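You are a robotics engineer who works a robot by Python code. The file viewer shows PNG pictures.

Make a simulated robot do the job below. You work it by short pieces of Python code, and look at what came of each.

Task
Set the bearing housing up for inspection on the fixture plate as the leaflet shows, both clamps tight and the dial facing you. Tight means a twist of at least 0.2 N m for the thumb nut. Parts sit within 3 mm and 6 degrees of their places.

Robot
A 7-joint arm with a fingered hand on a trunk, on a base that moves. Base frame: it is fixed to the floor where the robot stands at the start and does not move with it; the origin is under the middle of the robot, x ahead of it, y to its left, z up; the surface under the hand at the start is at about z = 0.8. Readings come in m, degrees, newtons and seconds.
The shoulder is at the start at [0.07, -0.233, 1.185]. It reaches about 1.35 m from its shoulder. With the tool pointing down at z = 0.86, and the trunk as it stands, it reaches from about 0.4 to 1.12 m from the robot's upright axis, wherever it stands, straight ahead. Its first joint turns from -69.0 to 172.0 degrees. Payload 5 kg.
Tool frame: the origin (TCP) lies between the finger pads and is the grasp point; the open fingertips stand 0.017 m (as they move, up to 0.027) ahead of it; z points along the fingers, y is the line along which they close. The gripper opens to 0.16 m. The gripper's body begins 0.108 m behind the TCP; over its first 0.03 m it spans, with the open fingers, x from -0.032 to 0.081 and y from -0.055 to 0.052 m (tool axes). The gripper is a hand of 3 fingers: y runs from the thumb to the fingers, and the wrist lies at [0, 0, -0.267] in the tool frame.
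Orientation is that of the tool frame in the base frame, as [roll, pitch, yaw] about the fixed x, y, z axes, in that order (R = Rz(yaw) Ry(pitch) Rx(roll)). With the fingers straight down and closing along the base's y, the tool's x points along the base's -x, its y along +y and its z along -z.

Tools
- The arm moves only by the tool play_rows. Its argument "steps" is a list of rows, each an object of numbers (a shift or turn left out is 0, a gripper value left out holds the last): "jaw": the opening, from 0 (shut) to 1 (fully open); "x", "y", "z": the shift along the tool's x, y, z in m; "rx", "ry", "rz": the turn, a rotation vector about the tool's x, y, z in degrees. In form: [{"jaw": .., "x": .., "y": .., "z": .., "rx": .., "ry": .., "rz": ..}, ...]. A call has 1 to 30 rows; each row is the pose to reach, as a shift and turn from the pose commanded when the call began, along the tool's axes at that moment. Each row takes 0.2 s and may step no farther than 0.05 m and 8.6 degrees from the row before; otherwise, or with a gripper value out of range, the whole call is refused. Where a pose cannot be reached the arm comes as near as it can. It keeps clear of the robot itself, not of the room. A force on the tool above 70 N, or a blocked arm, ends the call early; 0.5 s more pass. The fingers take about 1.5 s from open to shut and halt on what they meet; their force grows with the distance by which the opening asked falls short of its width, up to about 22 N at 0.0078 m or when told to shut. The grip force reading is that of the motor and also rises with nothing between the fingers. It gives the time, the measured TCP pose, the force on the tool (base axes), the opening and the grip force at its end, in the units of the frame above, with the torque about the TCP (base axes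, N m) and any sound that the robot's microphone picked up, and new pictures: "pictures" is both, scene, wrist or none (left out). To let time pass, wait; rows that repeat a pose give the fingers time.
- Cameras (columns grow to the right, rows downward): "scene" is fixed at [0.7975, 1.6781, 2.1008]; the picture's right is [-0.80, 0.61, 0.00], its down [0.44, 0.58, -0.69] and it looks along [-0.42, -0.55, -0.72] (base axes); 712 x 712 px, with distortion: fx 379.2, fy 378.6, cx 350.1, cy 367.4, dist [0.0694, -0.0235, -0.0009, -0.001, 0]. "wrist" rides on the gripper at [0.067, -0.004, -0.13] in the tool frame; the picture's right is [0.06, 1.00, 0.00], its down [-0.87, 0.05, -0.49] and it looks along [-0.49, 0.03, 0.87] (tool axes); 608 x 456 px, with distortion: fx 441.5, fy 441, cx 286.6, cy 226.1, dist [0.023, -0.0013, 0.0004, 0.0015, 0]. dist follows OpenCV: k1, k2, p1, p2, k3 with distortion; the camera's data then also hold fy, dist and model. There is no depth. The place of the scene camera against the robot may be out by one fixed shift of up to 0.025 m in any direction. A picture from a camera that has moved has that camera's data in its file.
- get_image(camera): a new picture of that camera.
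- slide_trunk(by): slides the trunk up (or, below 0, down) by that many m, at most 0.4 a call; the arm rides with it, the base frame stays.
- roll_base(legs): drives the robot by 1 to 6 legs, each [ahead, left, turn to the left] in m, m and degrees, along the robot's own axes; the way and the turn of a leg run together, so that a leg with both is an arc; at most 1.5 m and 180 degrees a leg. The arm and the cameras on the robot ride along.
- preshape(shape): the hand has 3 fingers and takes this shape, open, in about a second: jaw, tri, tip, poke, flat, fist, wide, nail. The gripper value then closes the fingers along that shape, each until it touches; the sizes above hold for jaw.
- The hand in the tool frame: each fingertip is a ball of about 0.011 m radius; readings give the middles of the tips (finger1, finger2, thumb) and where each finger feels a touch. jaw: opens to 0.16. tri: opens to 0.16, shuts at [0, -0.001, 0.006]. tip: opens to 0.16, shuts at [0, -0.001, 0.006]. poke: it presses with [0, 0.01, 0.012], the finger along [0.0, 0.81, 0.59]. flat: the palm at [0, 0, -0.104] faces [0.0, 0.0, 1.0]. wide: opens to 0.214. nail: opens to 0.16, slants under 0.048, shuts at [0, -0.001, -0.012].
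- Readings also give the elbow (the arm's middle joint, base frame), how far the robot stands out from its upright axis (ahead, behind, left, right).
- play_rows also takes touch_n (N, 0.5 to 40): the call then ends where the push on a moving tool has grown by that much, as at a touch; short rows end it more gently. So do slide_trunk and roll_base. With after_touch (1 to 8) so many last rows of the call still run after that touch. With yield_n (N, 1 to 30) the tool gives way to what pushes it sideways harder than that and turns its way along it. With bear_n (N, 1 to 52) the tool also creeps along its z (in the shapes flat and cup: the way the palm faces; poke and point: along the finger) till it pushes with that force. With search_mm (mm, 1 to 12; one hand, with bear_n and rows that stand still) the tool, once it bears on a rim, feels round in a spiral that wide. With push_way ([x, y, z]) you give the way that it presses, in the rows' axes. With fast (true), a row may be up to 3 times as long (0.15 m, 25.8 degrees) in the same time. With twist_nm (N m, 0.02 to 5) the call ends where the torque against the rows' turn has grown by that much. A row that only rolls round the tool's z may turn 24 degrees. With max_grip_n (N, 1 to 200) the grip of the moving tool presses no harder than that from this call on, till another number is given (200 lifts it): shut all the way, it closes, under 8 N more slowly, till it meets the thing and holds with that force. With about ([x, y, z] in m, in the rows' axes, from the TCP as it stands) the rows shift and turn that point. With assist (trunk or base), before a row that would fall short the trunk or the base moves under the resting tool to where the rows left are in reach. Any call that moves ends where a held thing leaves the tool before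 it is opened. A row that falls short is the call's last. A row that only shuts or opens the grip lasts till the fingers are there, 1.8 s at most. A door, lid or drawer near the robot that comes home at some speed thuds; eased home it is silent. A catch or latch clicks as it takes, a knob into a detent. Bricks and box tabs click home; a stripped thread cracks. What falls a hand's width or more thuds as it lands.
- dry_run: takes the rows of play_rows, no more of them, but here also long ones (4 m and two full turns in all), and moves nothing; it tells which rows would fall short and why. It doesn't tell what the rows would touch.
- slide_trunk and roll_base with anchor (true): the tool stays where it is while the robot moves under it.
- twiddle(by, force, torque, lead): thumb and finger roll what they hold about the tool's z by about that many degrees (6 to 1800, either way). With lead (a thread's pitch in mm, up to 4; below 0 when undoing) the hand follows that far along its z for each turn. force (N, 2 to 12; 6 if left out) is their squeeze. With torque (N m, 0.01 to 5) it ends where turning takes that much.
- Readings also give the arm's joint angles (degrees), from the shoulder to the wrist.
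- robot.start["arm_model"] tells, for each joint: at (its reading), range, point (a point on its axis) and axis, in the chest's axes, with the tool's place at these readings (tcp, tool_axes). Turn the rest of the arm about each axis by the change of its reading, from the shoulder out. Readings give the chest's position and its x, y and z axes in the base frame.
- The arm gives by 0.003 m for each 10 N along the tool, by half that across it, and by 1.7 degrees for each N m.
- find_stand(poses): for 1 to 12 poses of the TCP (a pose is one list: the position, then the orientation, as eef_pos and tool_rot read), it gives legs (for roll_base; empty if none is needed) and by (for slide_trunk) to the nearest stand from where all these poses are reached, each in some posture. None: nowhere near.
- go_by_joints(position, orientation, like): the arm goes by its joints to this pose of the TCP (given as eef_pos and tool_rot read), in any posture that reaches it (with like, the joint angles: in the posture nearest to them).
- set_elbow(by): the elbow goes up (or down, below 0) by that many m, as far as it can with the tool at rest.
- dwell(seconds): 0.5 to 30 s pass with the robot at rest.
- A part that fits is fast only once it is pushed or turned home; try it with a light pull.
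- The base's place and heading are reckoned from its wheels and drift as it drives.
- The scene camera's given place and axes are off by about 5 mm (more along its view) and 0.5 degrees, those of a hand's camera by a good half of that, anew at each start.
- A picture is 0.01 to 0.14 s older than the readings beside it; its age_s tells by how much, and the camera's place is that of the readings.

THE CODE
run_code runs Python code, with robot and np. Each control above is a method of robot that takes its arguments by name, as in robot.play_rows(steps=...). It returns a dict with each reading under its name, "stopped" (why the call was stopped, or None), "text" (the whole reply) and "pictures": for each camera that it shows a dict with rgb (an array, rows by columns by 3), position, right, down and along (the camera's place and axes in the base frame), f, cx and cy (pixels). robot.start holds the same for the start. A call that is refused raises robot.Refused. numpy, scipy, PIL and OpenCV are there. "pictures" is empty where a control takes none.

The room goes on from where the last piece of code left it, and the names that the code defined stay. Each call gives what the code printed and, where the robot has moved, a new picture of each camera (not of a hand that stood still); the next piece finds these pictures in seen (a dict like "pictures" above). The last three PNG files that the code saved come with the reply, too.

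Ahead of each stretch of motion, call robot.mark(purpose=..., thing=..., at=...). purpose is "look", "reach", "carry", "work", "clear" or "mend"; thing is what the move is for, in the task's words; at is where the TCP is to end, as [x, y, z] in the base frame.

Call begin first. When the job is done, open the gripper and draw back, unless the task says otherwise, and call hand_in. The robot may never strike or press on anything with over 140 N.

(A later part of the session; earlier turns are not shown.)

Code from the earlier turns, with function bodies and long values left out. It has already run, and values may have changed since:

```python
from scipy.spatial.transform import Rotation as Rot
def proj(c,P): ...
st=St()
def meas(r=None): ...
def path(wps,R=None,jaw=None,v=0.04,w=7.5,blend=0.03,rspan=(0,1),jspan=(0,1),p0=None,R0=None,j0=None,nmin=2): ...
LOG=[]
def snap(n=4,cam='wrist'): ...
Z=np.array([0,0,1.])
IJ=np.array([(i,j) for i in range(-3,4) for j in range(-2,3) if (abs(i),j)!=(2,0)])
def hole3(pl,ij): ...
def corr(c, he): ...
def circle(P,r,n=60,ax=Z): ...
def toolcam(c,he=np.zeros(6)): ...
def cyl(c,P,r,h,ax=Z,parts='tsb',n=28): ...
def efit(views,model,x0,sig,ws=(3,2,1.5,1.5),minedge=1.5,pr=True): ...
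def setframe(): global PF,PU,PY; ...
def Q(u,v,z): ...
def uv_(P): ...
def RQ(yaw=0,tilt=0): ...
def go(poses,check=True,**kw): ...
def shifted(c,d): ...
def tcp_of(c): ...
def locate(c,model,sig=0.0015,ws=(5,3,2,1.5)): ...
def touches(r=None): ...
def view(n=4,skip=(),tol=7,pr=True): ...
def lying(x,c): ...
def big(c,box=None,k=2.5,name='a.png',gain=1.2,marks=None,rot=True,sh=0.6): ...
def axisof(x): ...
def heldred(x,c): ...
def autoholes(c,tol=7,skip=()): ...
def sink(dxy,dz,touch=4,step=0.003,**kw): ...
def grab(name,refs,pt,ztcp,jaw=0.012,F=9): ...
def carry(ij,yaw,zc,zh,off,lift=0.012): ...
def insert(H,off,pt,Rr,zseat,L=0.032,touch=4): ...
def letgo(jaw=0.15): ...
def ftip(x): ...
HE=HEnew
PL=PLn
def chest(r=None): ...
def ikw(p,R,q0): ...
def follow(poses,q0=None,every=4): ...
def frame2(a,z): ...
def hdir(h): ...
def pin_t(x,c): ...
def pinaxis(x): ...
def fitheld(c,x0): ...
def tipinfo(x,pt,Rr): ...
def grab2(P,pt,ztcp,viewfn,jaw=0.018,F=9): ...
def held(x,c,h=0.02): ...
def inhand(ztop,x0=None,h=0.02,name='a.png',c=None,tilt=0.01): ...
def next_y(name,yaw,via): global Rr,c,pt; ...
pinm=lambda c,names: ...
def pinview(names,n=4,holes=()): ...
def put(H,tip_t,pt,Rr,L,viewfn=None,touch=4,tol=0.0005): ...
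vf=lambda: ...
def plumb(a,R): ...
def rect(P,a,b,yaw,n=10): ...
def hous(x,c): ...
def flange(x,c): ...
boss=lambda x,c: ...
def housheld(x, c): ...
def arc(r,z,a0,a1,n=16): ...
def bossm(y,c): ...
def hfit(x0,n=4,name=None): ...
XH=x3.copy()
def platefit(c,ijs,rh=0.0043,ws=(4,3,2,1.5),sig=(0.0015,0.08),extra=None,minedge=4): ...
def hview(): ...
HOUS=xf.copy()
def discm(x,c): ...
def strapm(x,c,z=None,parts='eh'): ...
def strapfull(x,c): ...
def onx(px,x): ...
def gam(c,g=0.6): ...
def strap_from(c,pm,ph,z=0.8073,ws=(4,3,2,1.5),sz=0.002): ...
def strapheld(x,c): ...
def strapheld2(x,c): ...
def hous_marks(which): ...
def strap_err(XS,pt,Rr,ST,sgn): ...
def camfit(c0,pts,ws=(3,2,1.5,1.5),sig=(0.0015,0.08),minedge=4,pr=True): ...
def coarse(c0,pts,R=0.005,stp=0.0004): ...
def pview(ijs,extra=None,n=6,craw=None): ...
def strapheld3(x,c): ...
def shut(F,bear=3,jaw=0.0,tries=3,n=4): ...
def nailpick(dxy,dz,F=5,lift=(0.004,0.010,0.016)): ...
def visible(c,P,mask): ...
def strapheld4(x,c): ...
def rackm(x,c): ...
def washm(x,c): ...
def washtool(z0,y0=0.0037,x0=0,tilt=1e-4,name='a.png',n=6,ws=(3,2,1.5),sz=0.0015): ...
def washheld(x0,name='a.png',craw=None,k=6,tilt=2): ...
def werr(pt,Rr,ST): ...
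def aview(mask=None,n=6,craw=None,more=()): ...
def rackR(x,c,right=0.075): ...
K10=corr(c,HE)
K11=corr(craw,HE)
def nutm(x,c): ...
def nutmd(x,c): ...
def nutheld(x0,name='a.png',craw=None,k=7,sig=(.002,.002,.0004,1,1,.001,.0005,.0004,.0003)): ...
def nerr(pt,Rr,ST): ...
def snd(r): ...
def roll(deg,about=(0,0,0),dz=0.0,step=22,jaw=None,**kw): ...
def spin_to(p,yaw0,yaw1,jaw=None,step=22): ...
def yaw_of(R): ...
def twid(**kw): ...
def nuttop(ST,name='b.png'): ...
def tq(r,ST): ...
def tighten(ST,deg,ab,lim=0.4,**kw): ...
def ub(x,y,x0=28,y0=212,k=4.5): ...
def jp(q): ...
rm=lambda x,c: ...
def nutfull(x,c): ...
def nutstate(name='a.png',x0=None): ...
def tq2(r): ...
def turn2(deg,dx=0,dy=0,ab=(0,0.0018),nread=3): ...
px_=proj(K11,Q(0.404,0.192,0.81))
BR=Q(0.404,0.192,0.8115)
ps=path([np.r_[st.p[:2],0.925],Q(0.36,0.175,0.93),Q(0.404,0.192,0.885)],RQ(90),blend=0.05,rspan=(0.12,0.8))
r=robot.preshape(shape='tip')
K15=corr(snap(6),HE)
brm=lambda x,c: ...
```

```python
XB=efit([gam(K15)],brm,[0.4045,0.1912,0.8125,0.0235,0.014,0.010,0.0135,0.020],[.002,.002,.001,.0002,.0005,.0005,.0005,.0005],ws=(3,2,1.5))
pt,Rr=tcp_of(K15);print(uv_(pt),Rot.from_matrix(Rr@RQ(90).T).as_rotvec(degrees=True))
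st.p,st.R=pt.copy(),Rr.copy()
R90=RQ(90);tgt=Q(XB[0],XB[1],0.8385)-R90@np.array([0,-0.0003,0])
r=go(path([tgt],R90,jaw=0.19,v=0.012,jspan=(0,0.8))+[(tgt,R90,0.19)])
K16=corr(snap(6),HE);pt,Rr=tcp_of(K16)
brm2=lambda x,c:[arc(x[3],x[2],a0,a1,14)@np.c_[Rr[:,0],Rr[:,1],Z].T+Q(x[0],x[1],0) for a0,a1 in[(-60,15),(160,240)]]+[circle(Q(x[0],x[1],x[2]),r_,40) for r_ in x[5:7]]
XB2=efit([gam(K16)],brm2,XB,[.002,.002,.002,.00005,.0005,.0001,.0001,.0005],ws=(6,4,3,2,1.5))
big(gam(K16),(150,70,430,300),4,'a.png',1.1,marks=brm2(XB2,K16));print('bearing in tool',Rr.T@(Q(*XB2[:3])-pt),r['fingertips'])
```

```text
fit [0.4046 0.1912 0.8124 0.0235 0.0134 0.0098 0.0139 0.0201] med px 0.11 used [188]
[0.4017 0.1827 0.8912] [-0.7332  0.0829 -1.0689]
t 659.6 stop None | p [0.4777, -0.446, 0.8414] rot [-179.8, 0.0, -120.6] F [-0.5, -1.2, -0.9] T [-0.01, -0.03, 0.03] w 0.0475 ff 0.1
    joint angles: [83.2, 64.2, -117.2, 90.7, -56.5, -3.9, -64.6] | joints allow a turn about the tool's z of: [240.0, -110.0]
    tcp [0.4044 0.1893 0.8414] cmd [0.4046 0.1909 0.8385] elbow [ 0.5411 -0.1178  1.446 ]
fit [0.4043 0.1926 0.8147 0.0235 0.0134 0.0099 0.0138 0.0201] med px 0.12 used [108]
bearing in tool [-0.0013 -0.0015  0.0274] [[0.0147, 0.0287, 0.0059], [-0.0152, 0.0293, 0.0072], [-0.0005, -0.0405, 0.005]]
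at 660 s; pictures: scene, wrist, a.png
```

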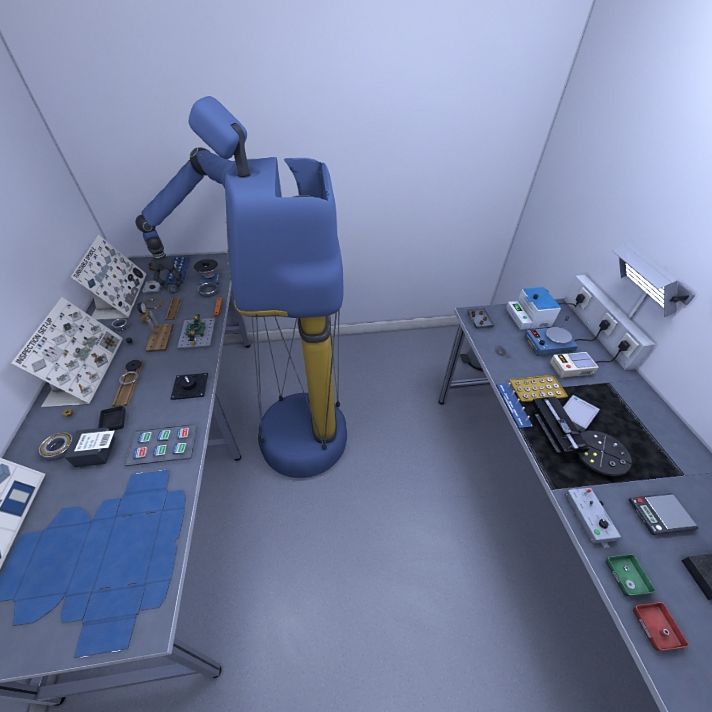

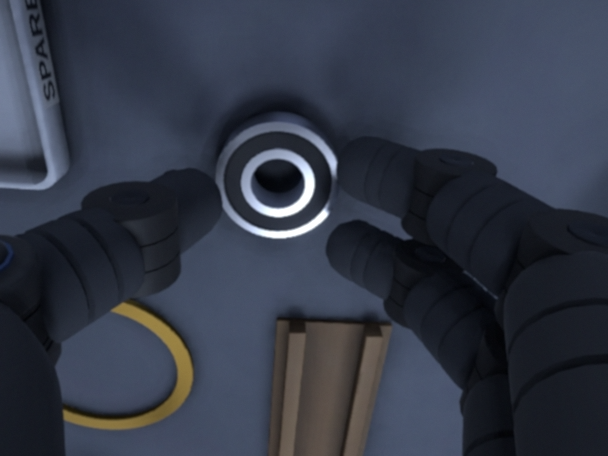

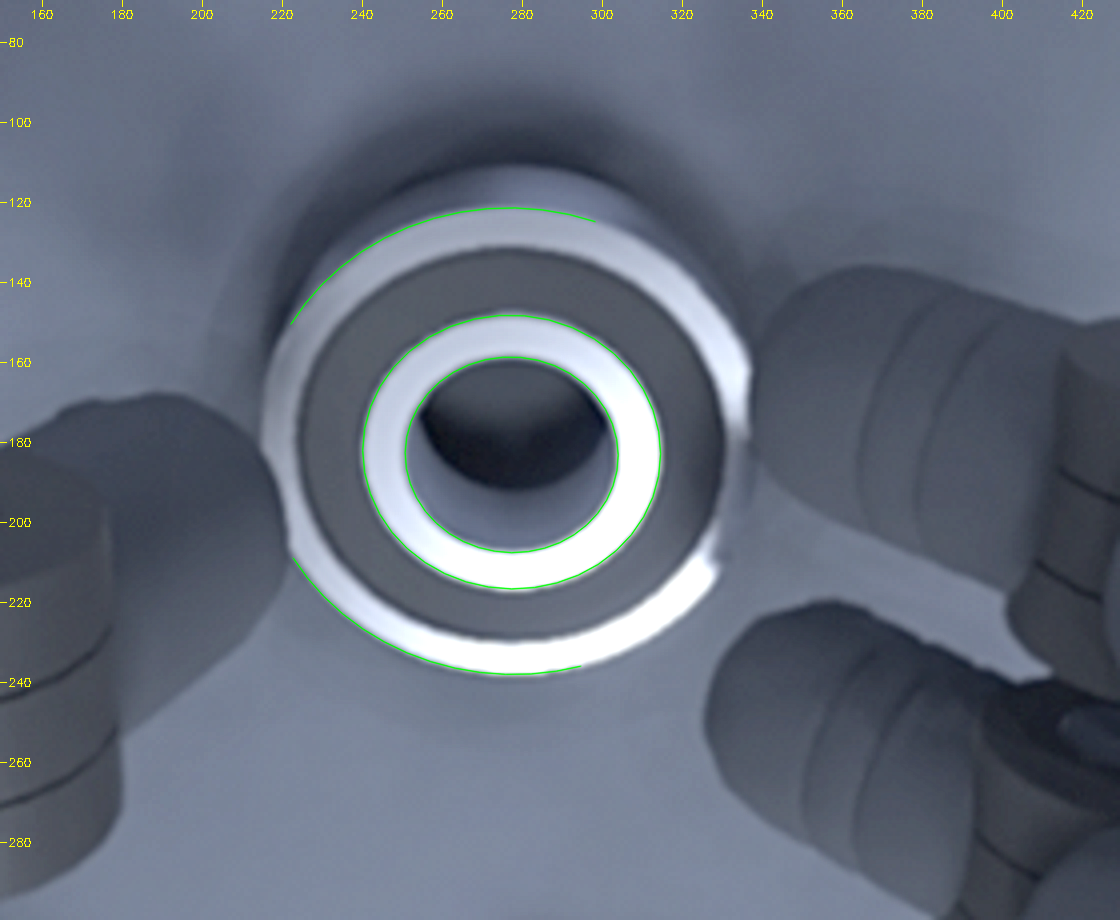

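```python
bt=Rr.T@(Q(*XB2[:3])-pt)
dxy=st.R@np.r_[bt[:2]-[0,-0.0006],0]
p0=st.p+dxy
r=go([(p0-Z*0.001,st.R,0.19),(p0-Z*0.002,st.R,0.19),(p0-Z*0.003,st.R,0.19)],check=False);print(r['fingertips'])
assert r['gripper_width']<0.035
r=sink(np.zeros(3),-0.016,touch=3,step=0.002);print(r['fingertips'])
craw=snap(6);tc=toolcam(craw,HE)
def brt(x,c):
    M=Rot.from_rotvec([x[3],x[4],0],degrees=True).as_matrix()
    return [l@M.T+x[:3] for l in [arc(0.0235,0,-50,15,14),arc(0.0235,0,165,230,14),arc(0.0099,0,0,360,40),arc(0.0138,0,0,360,40)]]
XBt=efit([gam(tc)],brt,[0,-0.0006,0.0145,0,0],[.002,.002,.002,1,1],ws=(8,6,4,3,2,1.5))
big(gam(tc),(150,90,430,320),4,'a.png',1.1,marks=brt(XBt,tc))
```

```text
t 661.3 stop None | p [0.4779, -0.4475, 0.8395] rot [-179.8, 0.0, -120.6] F [-0.7, 0.5, 1.0] T [0.01, -0.01, 0.03] w 0.031 ff 0.1
    joint angles: [82.9, 64.0, -117.1, 90.5, -56.4, -3.9, -64.6] | joints allow a turn about the tool's z of: [240.0, -110.0]
    tcp [0.4056 0.1903 0.8395] cmd [0.4033 0.1918 0.8355] elbow [ 0.5377 -0.1191  1.4439]
[[0.0153, 0.0249, 0.0055], [-0.0157, 0.025, 0.0064], [0.0003, -0.0269, 0.0034]]
t 663.3 stop stopped in row 7: the force on the tool changed by as much as was asked; the commanded pose now lies on the row's line, as far along as the tool got | p [0.4796, -0.4465, 0.8295] rot [-179.9, -0.1, -120.6] F [-0.5, -0.2, 1.9] T [-0.01, -0.04, 0.01] w 0.0296 ff 0.0
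    touch: [-, -, [0.0001, -0.0238, 0.0147]] | joint angles: [81.9, 63.5, -117.0, 89.7, -55.5, -4.0, -64.8] | joints allow a turn about the tool's z of: [240.0, -110.0] | stopped in row 7: the force on the tool changed by as much as was asked; the commanded pose now lies on the row's line, as far along as the tool got
    tcp [0.4039 0.1912 0.8295] cmd [0.4039 0.1912 0.8295] elbow [ 0.5376 -0.1149  1.4371]
[[0.0153, 0.0249, 0.0055], [-0.0157, 0.025, 0.0064], [0.0002, -0.0271, 0.0057]]
fit [-0.0002 -0.0001  0.015  -0.7476  0.5798] med px 0.12 used [108]
at 663 s; pictures: scene, wrist, a.png
```

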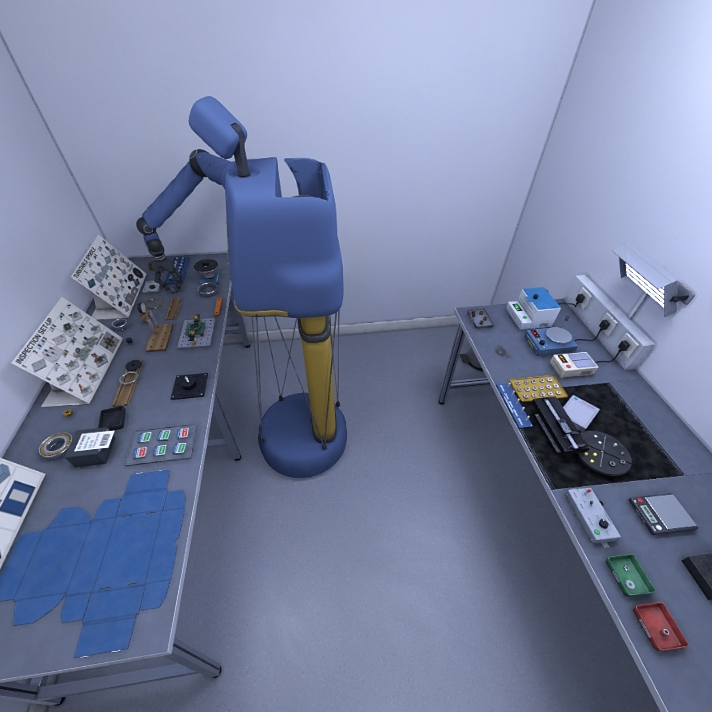

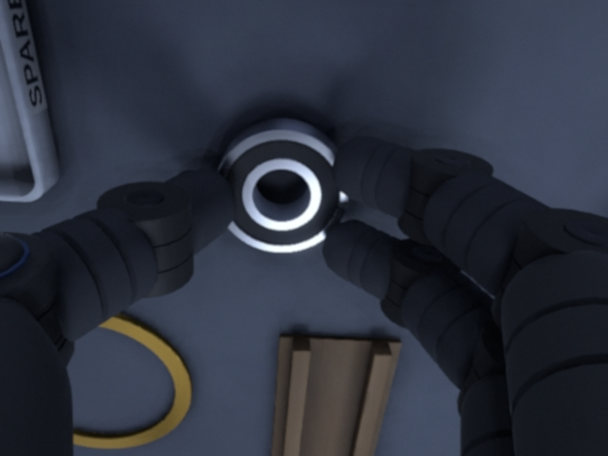

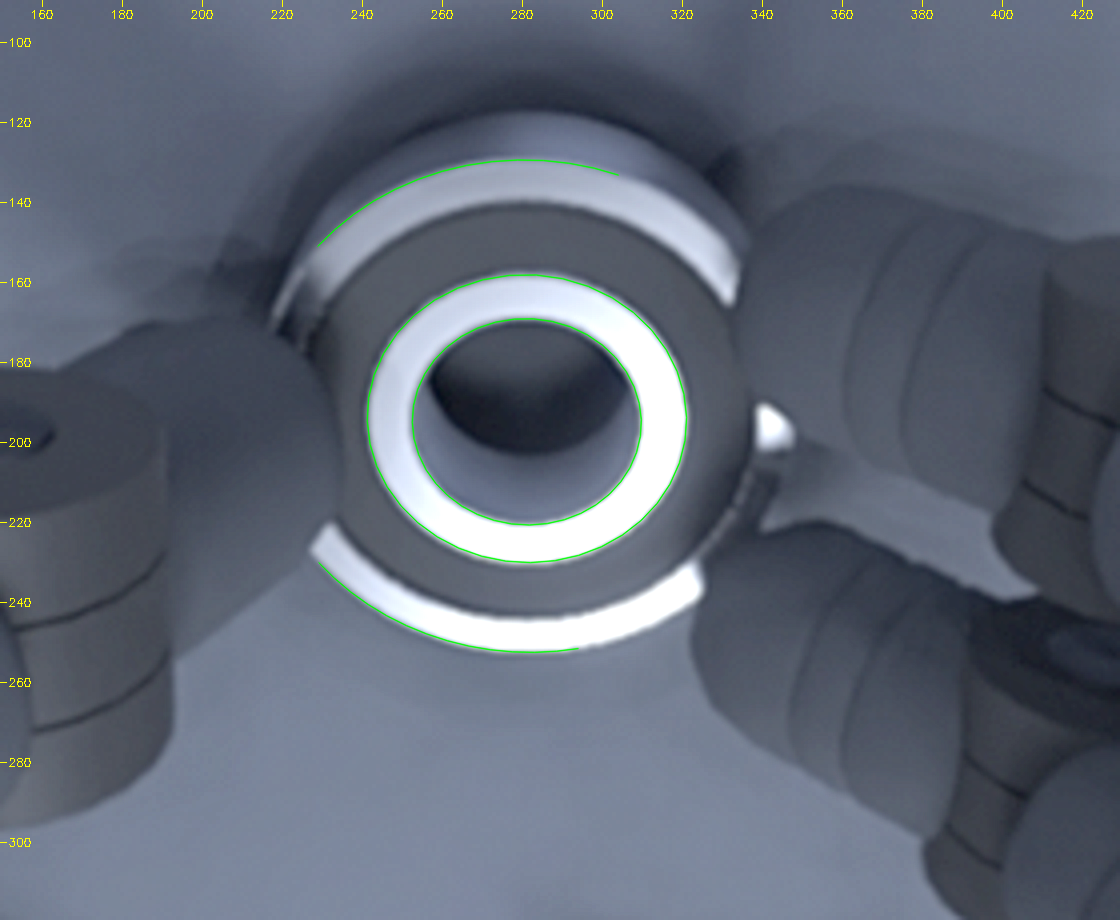

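```python
r=shut(14,bear=3)
assert r['finger_force']>10
p0=st.p.copy();robot.mark(purpose='carry',thing='bearing',at=Q(HOUS[0],HOUS[1],0.871).tolist())
r=go([(p0+Z*d_,st.R) for d_ in(0.003,0.008,0.012,0.012,0.012)]);print(r['fingertips'])
craw=snap(6);tc=toolcam(craw,HE)
XBt=efit([gam(tc)],brt,XBt,[.002,.002,.002,1,1],ws=(8,6,4,3,2,1.5))
big(gam(tc),(150,90,430,320),4,'a.png',1.1,marks=brt(XBt,tc))
```

```text
t 664.8 stop None | p [0.4792, -0.4475, 0.831] rot [-179.8, -0.1, -120.6] F [-0.4, -0.3, 3.8] T [-0.05, 0.01, -0.01] w 0.0208 ff 14.0
    mean force: [-0.59, -0.47, 3.83] | touch: [[0.0089, 0.021, 0.0184], [-0.0093, 0.0205, 0.019], [0.0, -0.0225, 0.0186]] | joint angles: [82.0, 63.6, -117.0, 89.8, -55.7, -4.0, -64.8] | joints allow a turn about the tool's z of: [240.0, -110.0]
    tcp [0.4049 0.1914 0.831 ] cmd [0.4049 0.1914 0.831 ] elbow [ 0.5376 -0.1149  1.4371]
[[0.0149, 0.0223, 0.0077], [-0.0154, 0.0233, 0.0069], [0.0005, -0.0208, 0.0048]]
t 665.8 stop None | p [0.4784, -0.4476, 0.8416] rot [-179.7, -0.1, -120.7] F [-0.1, 0.3, -0.9] T [0.0, 0.03, 0.03] w 0.0204 ff 13.5
    mean force: [0.11, 0.2, -1.12] | touch: [[0.0086, 0.0214, 0.0179], [-0.0093, 0.0215, 0.019], [-0.0001, -0.0225, 0.0178]] | joint angles: [82.8, 64.2, -116.6, 90.6, -56.7, -4.0, -64.7] | joints allow a turn about the tool's z of: [240.0, -110.0]
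    tcp [0.4054 0.1908 0.8416] cmd [0.4049 0.1914 0.843 ] elbow [ 0.5402 -0.1183  1.4423]
[[0.0149, 0.0223, 0.0077], [-0.0154, 0.0233, 0.0069], [0.0005, -0.0208, 0.0048]]
fit [ 0.0002 -0.0003  0.0159 -0.9397  1.2713] med px 0.13 used [101]
at 666 s; pictures: scene, wrist, a.png
```

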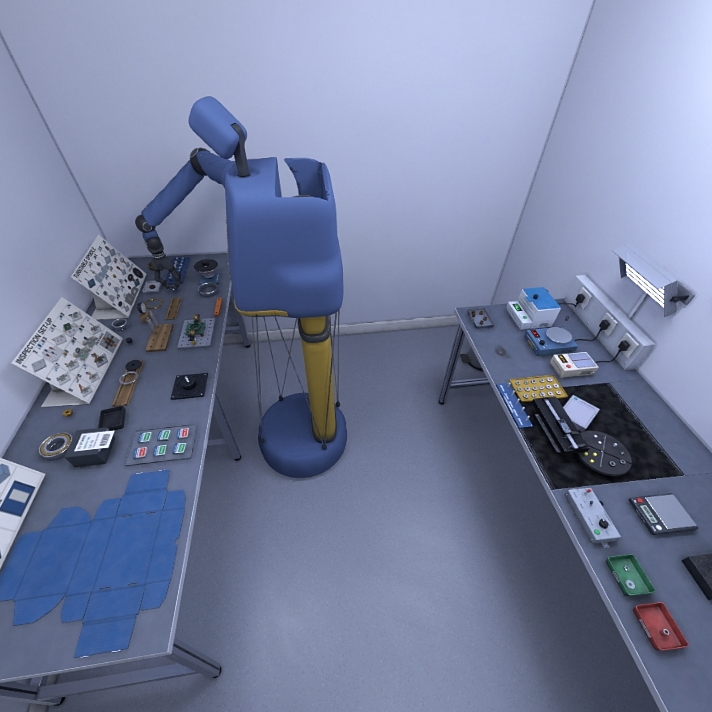

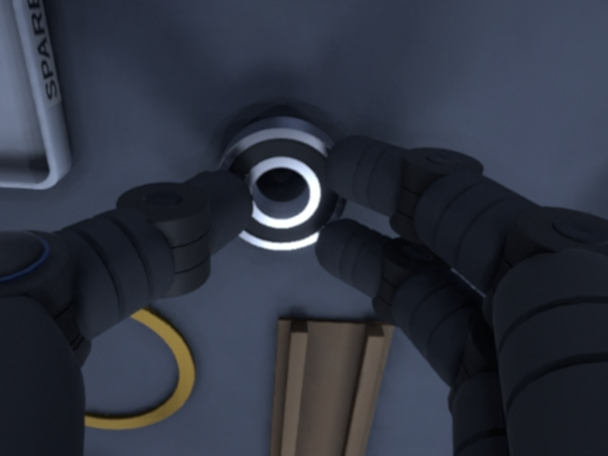

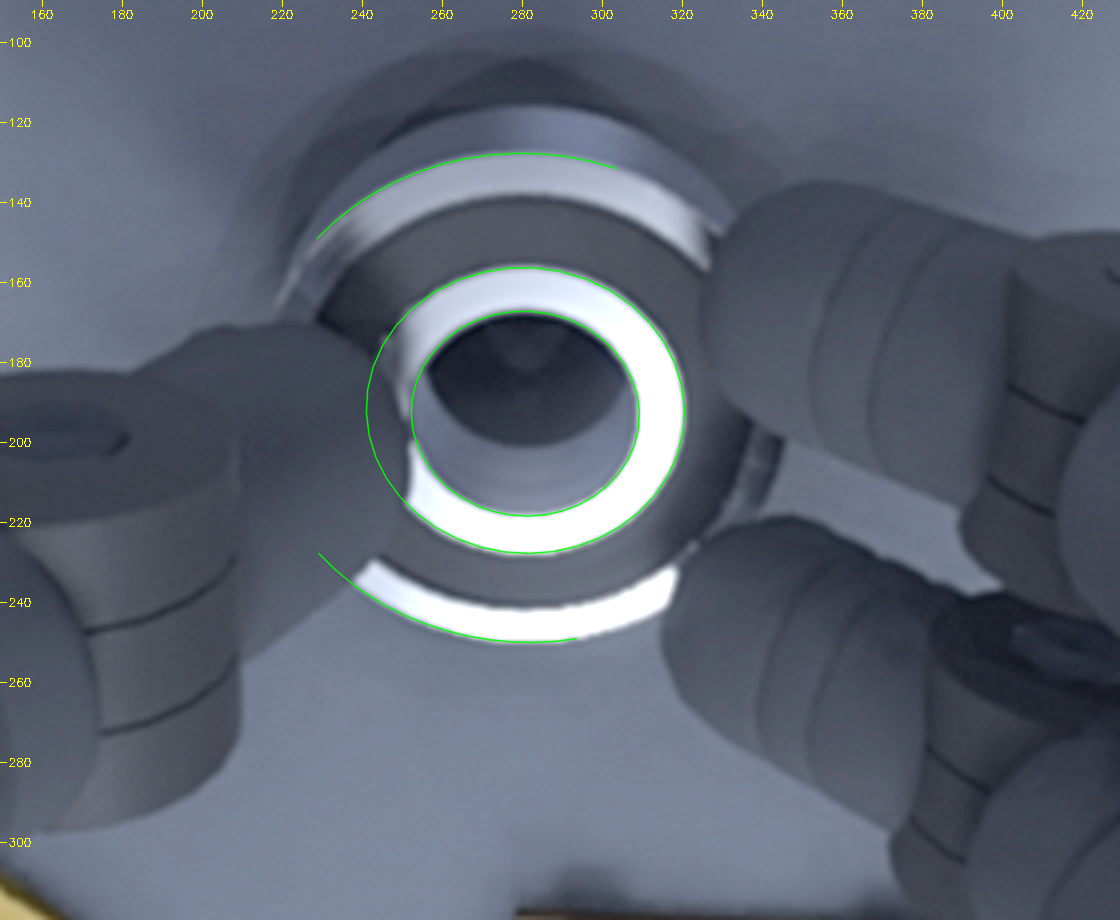

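```python
st.p,st.R=tcp_of(corr(craw,HE))
bb=np.array([0.0003,-0.0002,0.030])
HB=Q(HOUS[0],HOUS[1],0.8535)
tgt=HB+Z*0.009-R90@bb
ps=path([np.r_[st.p[:2],0.90],Q(0.08,0.04,0.925),np.r_[tgt[:2],0.925],tgt],R90,blend=0.05,v=0.032)
r=go(ps);print(r['fingertips'])
craw=snap(6);tc=toolcam(craw,HE)
XBt=efit([gam(tc)],brt,XBt,[.002,.002,.002,1,1],ws=(4,3,2,1.5))
big(gam(corr(craw,HE)),None,1.8,'a.png',1.1,marks=[circle(hole3(PL,ij),0.0041,20) for ij in IJ]+hous_marks([4,5,6,7]))
```

```text
t 669.8 stop None | p [0.5174, 0.0025, 0.8904] rot [179.8, -0.2, -120.3] F [0.7, 0.1, -1.2] T [-0.01, -0.02, 0.01] w 0.0206 ff 14.4
    touch: [[0.0092, 0.0207, 0.0187], [-0.009, 0.0205, 0.0192], [0.0007, -0.0234, 0.0191]] | joint angles: [79.7, 41.7, -115.0, 129.2, -69.5, -25.8, -6.6] | joints allow a turn about the tool's z of: [180.0, -160.0]
    tcp [-0.0019 -0.0047  0.8904] cmd [-0.0017 -0.0007  0.8925] elbow [0.3968 0.0375 1.3997]
[[0.0149, 0.0223, 0.0077], [-0.0154, 0.0233, 0.0069], [0.0005, -0.0208, 0.0048]]
fit [-0.     -0.0003  0.0164 -0.5275  1.4794] med px 0.17 used [102]
at 670 s; pictures: scene, wrist, a.png
```

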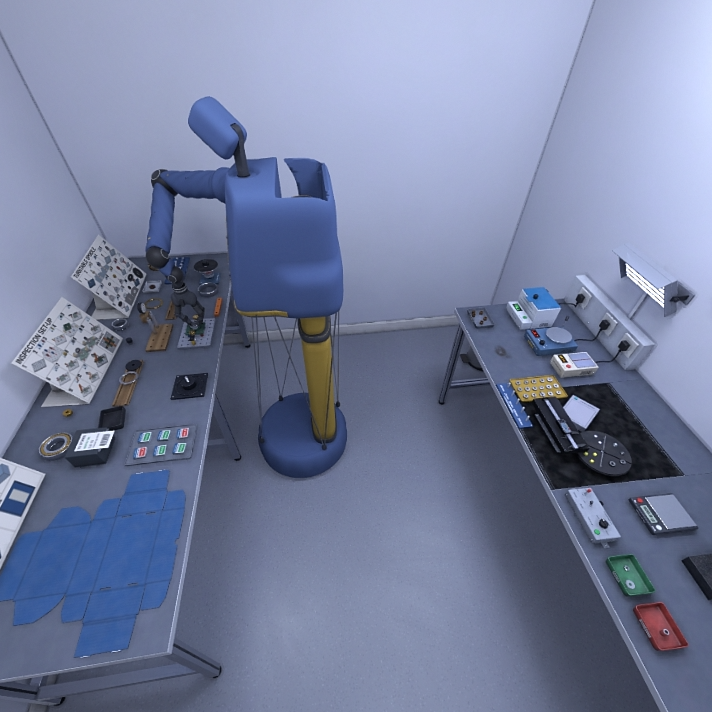

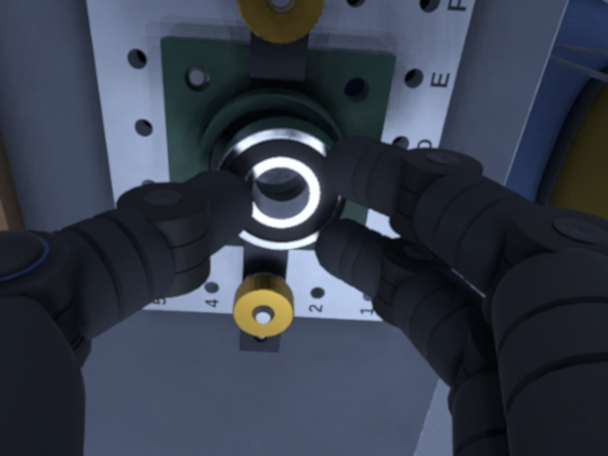

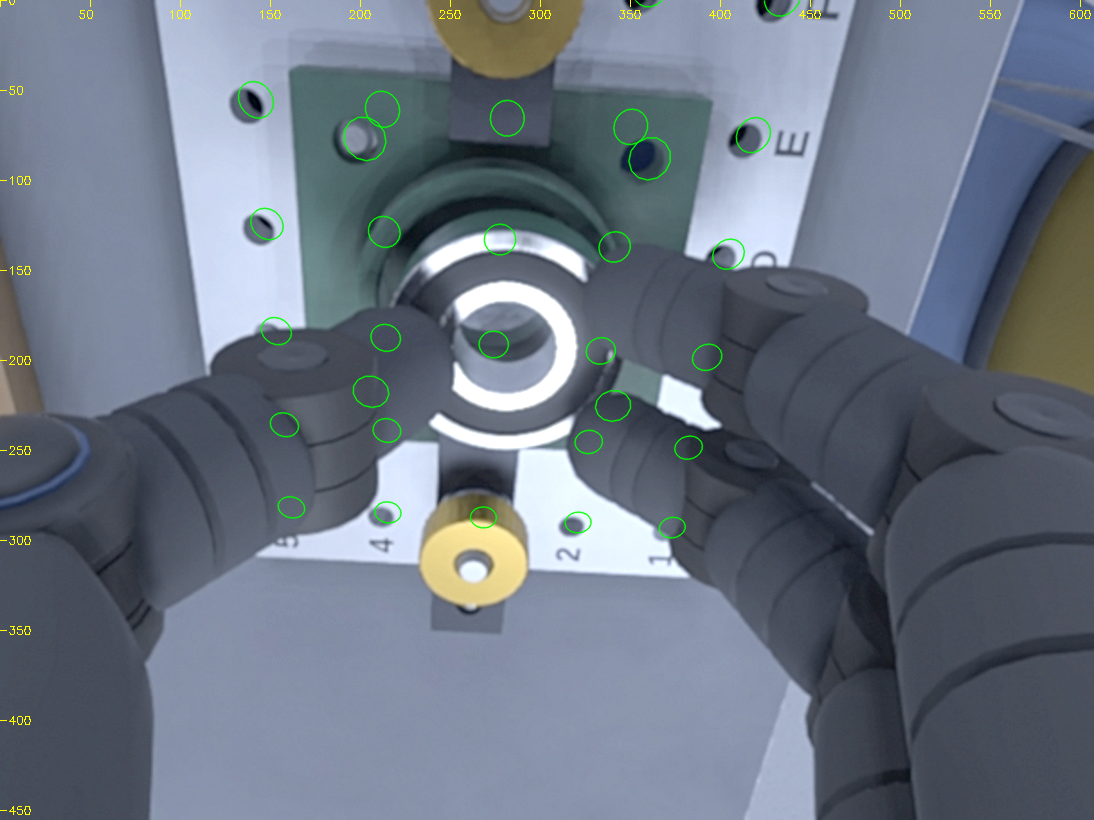

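```python
hm=hous_marks([4,5,6,7]);hm=[h_ for h_ in hm if uv_(h_.mean(0))[0]>0]
def parc(P,r,a0,a1,n=20):
    t=np.radians(np.linspace(a0,a1,n))[:,None];return P+r*(np.cos(t)*PU+np.sin(t)*PF)
def bview(name='a.png'):
    craw=snap(6);d,pt,Rr=pview([(1,2),(0,2),(1,-2),(-3,1),(-3,-1)],extra=hm,craw=craw)
    tc=toolcam(craw,HE);xt=efit([gam(tc)],brt,XBt,[.002,.002,.002,1,1],ws=(4,3,2,1.5))
    bm=lambda x,c:[parc(Q(x[0],x[1],x[2]),x[3],-50,60),parc(Q(x[0],x[1],x[2]),x[4],-35,45)]
    xb_=efit([gam(d)],bm,[HOUS[0],HOUS[1],0.8535,0.0286,0.0237],[.001,.001,.0003,.0002,.0002],ws=(3,2,1.5))
    big(gam(d),(170,50,390,260),5,name,1.3,marks=bm(xb_,d)+d['pts']+[l@Rr.T+pt for l in brt(xt,None)])
    M=Rot.from_rotvec([xt[3],xt[4],0],degrees=True).as_matrix()
    bot=pt+Rr@(xt[:3]+M@[0,0,0.014]);ax=Rr@M@[0,0,-1.];print('bottom',uv_(bot),'axis',ax@PU,ax@PF,'bore',xb_[:2]);return d,pt,Rr,bot,xb_
d,pt,Rr,bot,xb_=bview()
```

```text
fit [-0.0007  0.0003 -0.0008  0.0207 -0.2479  0.0063] med px 0.32 used [125]
tcp [-0.0012 -0.0042  0.89  ] cmd [-0.0017 -0.0007  0.8925] meas [-0.0019 -0.0047  0.8904]
fit [ 0.0001 -0.0004  0.0162 -0.3273  1.7386] med px 0.16 used [100]
fit [-0.0004  0.0005  0.8533  0.0284  0.0233] med px 0.36 used [35]
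bottom [-0.0006 -0.004   0.8598] axis -0.03591260620857421 0.0109624463236553 bore [-0.0004  0.0005]
at 670 s; pictures: a.png
```

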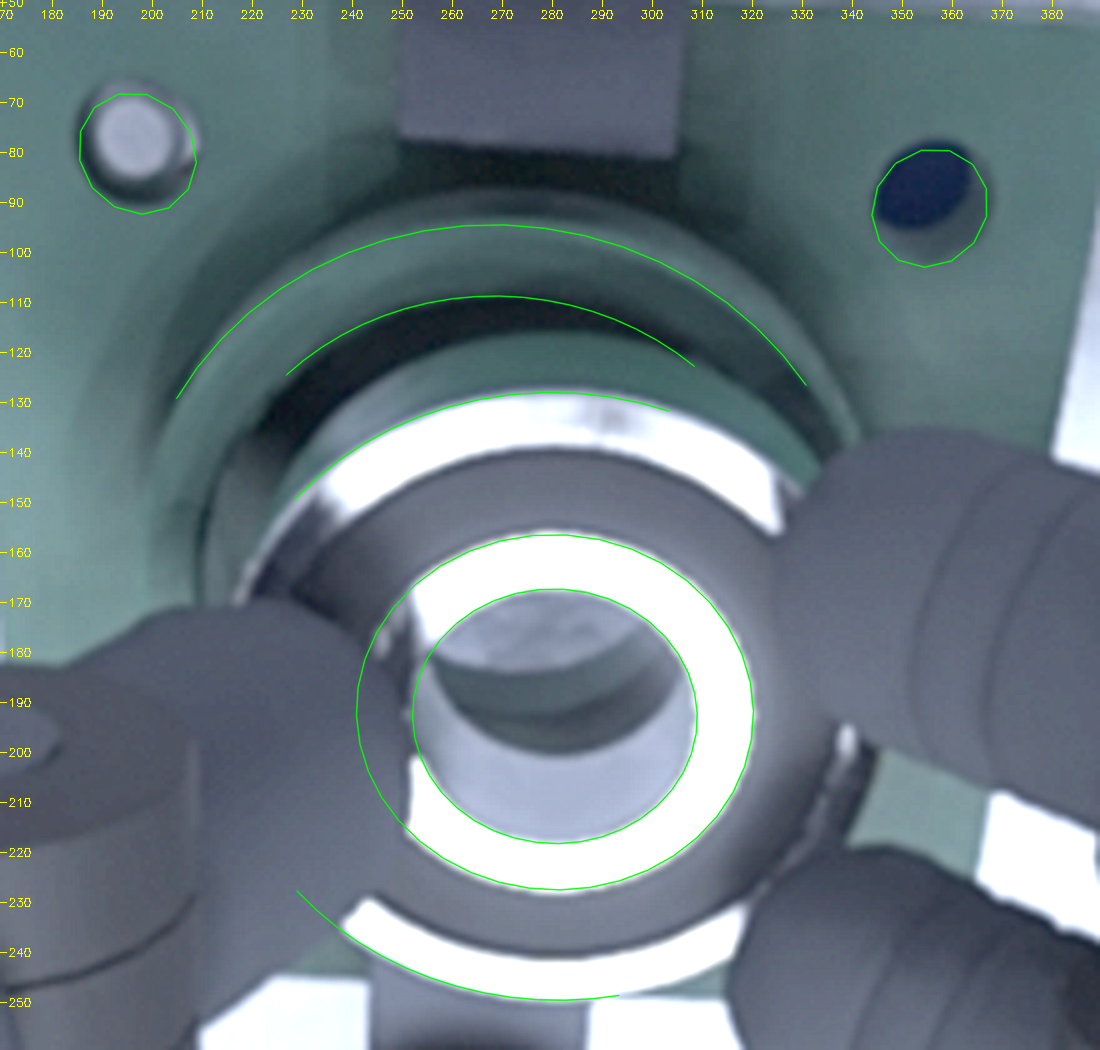

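```python
HB=Q(-0.0005,0.0003,0.8535)
dRm=Rot.from_rotvec(PF*np.radians(1.2)+PU*np.radians(0.3)).as_matrix()
bt_=Rr.T@(bot-pt)
Rn=dRm@st.R;pn=st.p+(HB+Z*0.0025-bot)+(st.R-Rn)@bt_
r=go([(st.p+(pn-st.p)*[0.7,0.7,0.4],Rn),(pn,Rn)])
hm=[h_+PU*0.0007+PF*0.0005 for h_ in hm]
d,pt,Rr,bot,xb_=bview()
```

```text
t 670.7 stop None | p [0.5224, -0.0004, 0.8876] rot [-179.5, 1.1, -120.2] F [-0.2, -0.5, -1.6] T [0.02, -0.02, 0.01] w 0.0206 ff 14.5
    touch: [[0.01, 0.0207, 0.018], [-0.0089, 0.0206, 0.0194], [0.0013, -0.0237, 0.0176]] | joint angles: [79.2, 42.8, -114.7, 128.8, -67.9, -26.3, -8.9] | joints allow a turn about the tool's z of: [180.0, -160.0]
    tcp [-0.0019  0.0011  0.8876] cmd [-0.001   0.0035  0.8887] elbow [0.4044 0.0293 1.3986]
fit [-0.0013  0.0011 -0.0002 -0.3075 -0.4061 -0.1252] med px 0.30 used [126]
tcp [-0.0009  0.0018  0.8872] cmd [-0.001   0.0035  0.8887] meas [-0.0019  0.0011  0.8876]
fit [-0.     -0.0004  0.0163 -0.3079  1.5815] med px 0.16 used [101]
fit [-0.0012 -0.0001  0.8534  0.0285  0.0233] med px 0.13 used [33]
bottom [-0.0012  0.002   0.8569] axis -0.006033403924343292 0.007167282840648929 bore [-0.0012 -0.0001]
at 671 s; pictures: scene, wrist, a.png
```

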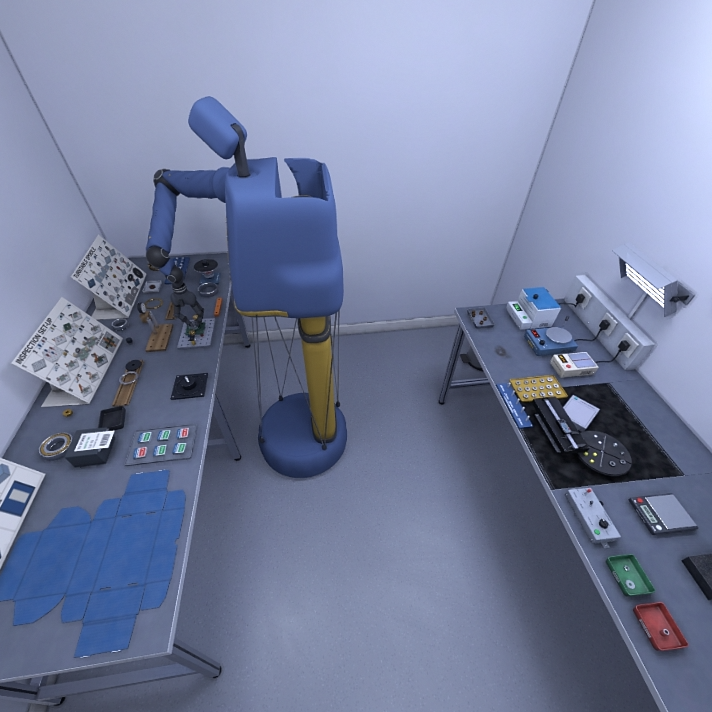

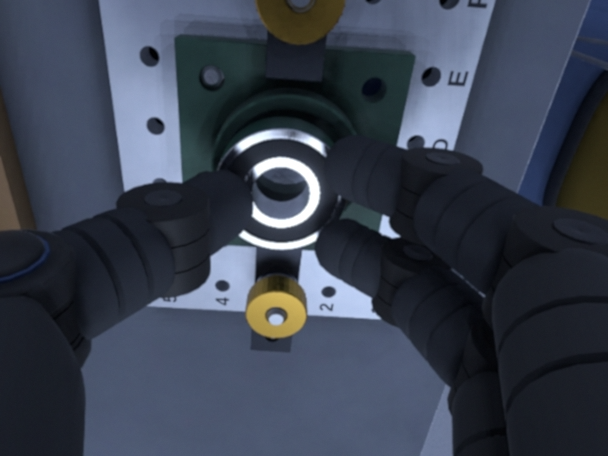

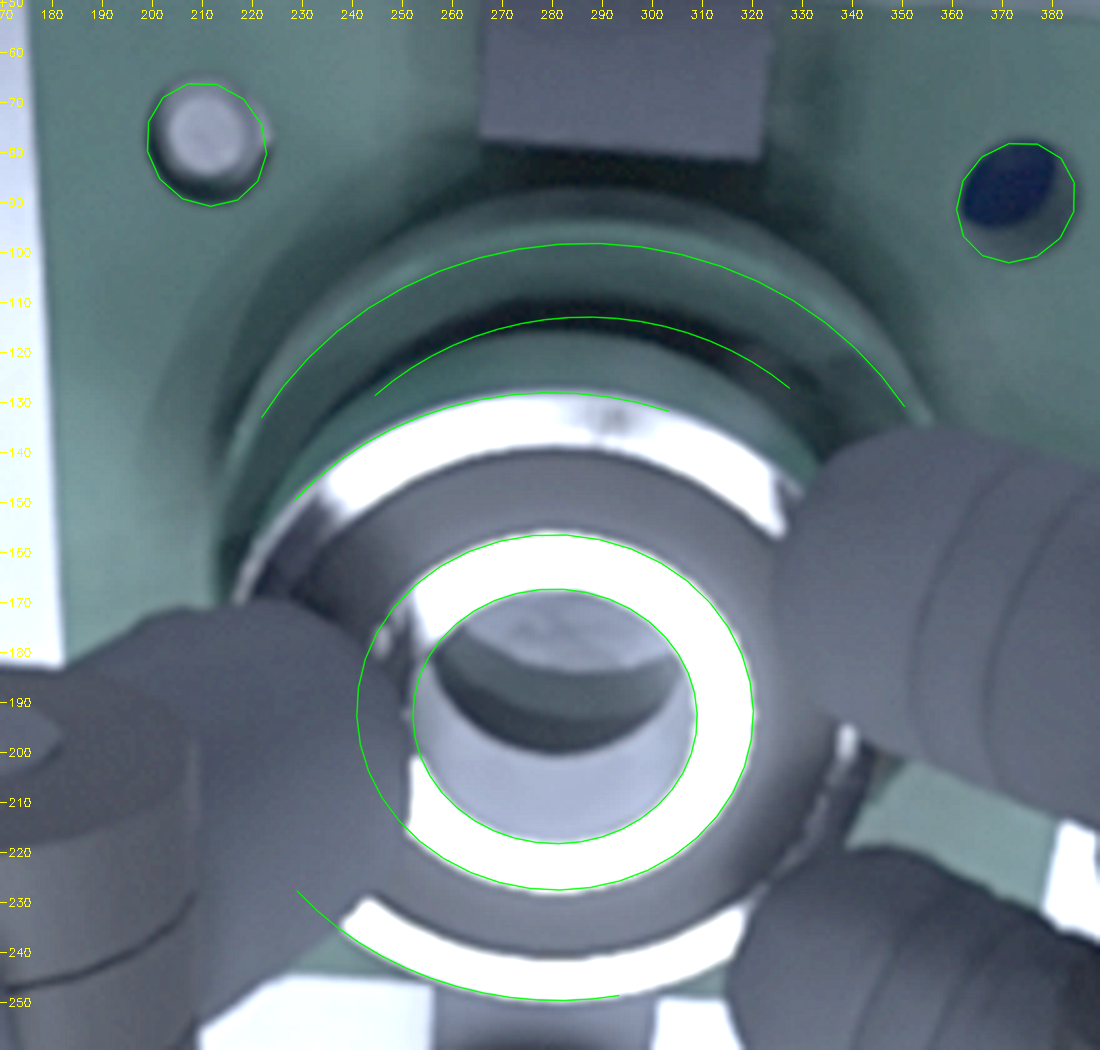

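```python
robot.mark(purpose='work',thing='bearing',at=Q(-0.0005,0.0003,0.8718).tolist())
r=sink(PU*0.0007-PF*0.0017,-0.018,touch=4,step=0.002)
d,pt,Rr,bot,xb_=bview()
```

```text
t 671.9 stop stopped in row 4: the force on the tool changed by as much as was asked; the commanded pose now lies on the row's line, as far along as the tool got | p [0.5197, -0.0002, 0.8859] rot [-179.5, 1.1, -120.2] F [-0.1, 0.0, -1.3] T [0.0, -0.01, 0.03] w 0.0206 ff 14.5
    touch: [[0.0085, 0.021, 0.0175], [-0.009, 0.0205, 0.0191], [0.0003, -0.0237, 0.018]] | joint angles: [78.9, 43.0, -114.7, 128.8, -67.7, -26.7, -9.1] | joints allow a turn about the tool's z of: [180.0, -160.0] | stopped in row 4: the force on the tool changed by as much as was asked; the commanded pose now lies on the row's line, as far along as the tool got
    tcp [-0.0007 -0.0013  0.8859] cmd [-0.0007 -0.0013  0.8859] elbow [0.4011 0.0295 1.3957]
fit [-0.0013  0.0017 -0.0004 -0.4668 -0.3247 -0.1429] med px 0.31 used [125]
tcp [ 0.0002 -0.0005  0.8847] cmd [-0.0007 -0.0013  0.8859] meas [-0.0007 -0.0013  0.8859]
fit [ 0.0002 -0.0006  0.016  -0.4083  0.9324] med px 0.19 used [100]
fit [-0.0009 -0.0001  0.8533  0.0282  0.0235] med px 0.11 used [40]
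bottom [-0.     -0.0001  0.8547] axis 0.005545712301289901 0.00870826552404665 bore [-0.0009 -0.0001]
at 672 s; pictures: scene, wrist, a.png
```

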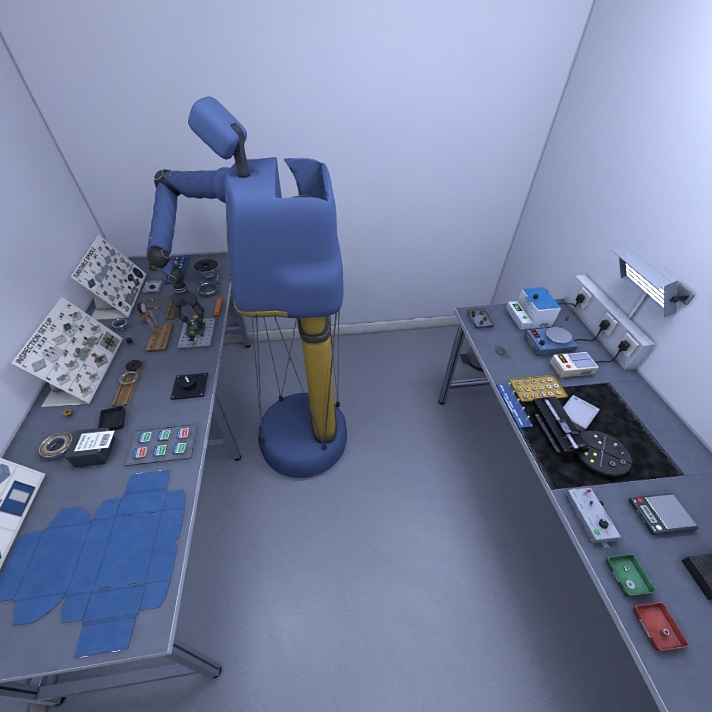

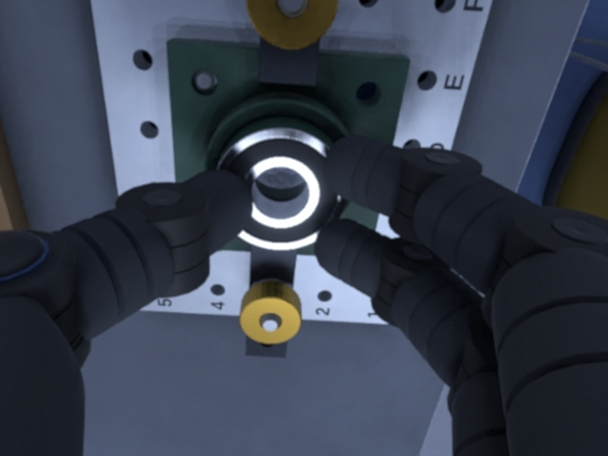

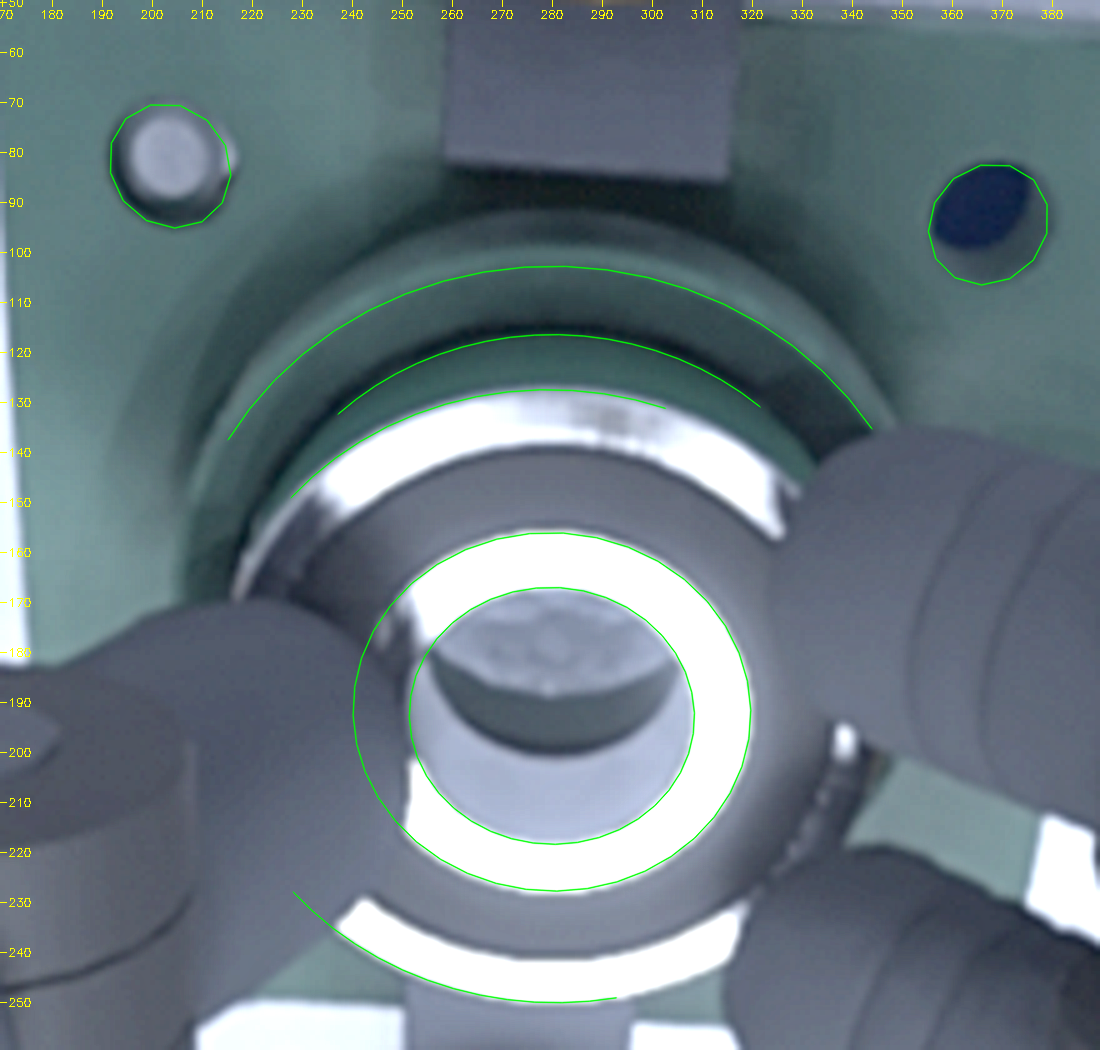

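```python
r=go([(st.p,st.R)]*3,bear_n=8,search_mm=2,check=False);print(r['text'])
d,pt,Rr,bot,xb_=bview()
```

```text
t 689.9 stop None | p [0.5203, -0.0004, 0.8754] rot [-179.8, 1.3, -120.2] F [-0.2, 4.6, -2.2] T [0.13, 0.07, 0.02] w 0.0204 ff 13.7
    mean force: [-1.25, 0.67, 3.8] | touch: [[0.0093, 0.0214, 0.0186], [-0.0095, 0.0202, 0.0188], [0.0008, -0.024, 0.0174]] | joint angles: [76.7, 43.6, -113.1, 127.8, -68.0, -27.2, -10.7] | joints allow a turn about the tool's z of: [180.0, -160.0] | the tool went since the first touch: [-0.0001, -0.0004, 0.0004]
    tcp [-0.0009 -0.0007  0.8754] cmd [-0.0009 -0.0007  0.8754] elbow [0.4079 0.0234 1.3802]
time: 689.9
eef_pos: [0.5203, -0.0004, 0.8754]
tool_rot: [-179.8, 1.3, -120.2]
ft_force: [-0.2, 4.6, -2.2]
mean force: [-1.25, 0.67, 3.8]
wrist_torque: [0.13, 0.07, 0.02]
gripper_width: 0.0204
finger_force: 13.7
shape: tip
fingertips: [[0.0149, 0.0223, 0.0077], [-0.0154, 0.0233, 0.0069], [0.0005, -0.0208, 0.0048]]
touch: [[0.0093, 0.0214, 0.0186], [-0.0095, 0.0202, 0.0188], [0.0008, -0.024, 0.0174]]
joint angles: [76.7, 43.6, -113.1, 127.8, -68.0, -27.2, -10.7]
elbow: [0.3168, -0.3545, 1.3802]
joints allow a turn about the tool's z of: [180.0, -160.0]
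the tool went since the first touch: [-0.0001, -0.0004, 0.0004]
trunk travel left (down, up): [-0.883, 0.057]
robot x, y, heading: [0.2086, 0.4086, -31.5]
stands out: [0.589, 0.28, 0.28, 0.693]
chest position: [0.2142, 0.3993, 1.4919]
chest axes: [[0.8531, -0.5217, -0.0037], [0.5218, 0.8531, 0.0039], [0.0011, -0.0052, 1.0]]
fit [-0.0001  0.0005 -0.0004 -0.1707 -0.0498 -0.1203] med px 0.26 used [124]
tcp [ 0.0011 -0.0006  0.8746] cmd [-0.0009 -0.0007  0.8754] meas [-0.0009 -0.0007  0.8754]
fit [ 0.     -0.0006  0.0162  0.1151  1.9116] med px 0.18 used [99]
fit [-0.001  -0.0001  0.8534  0.0285  0.0235] med px 0.13 used [37]
bottom [0.0008 0.     0.8444] axis -0.007534654368884788 -0.0022041908138355467 bore [-0.001  -0.0001]
at 690 s; pictures: scene, wrist, a.png
```

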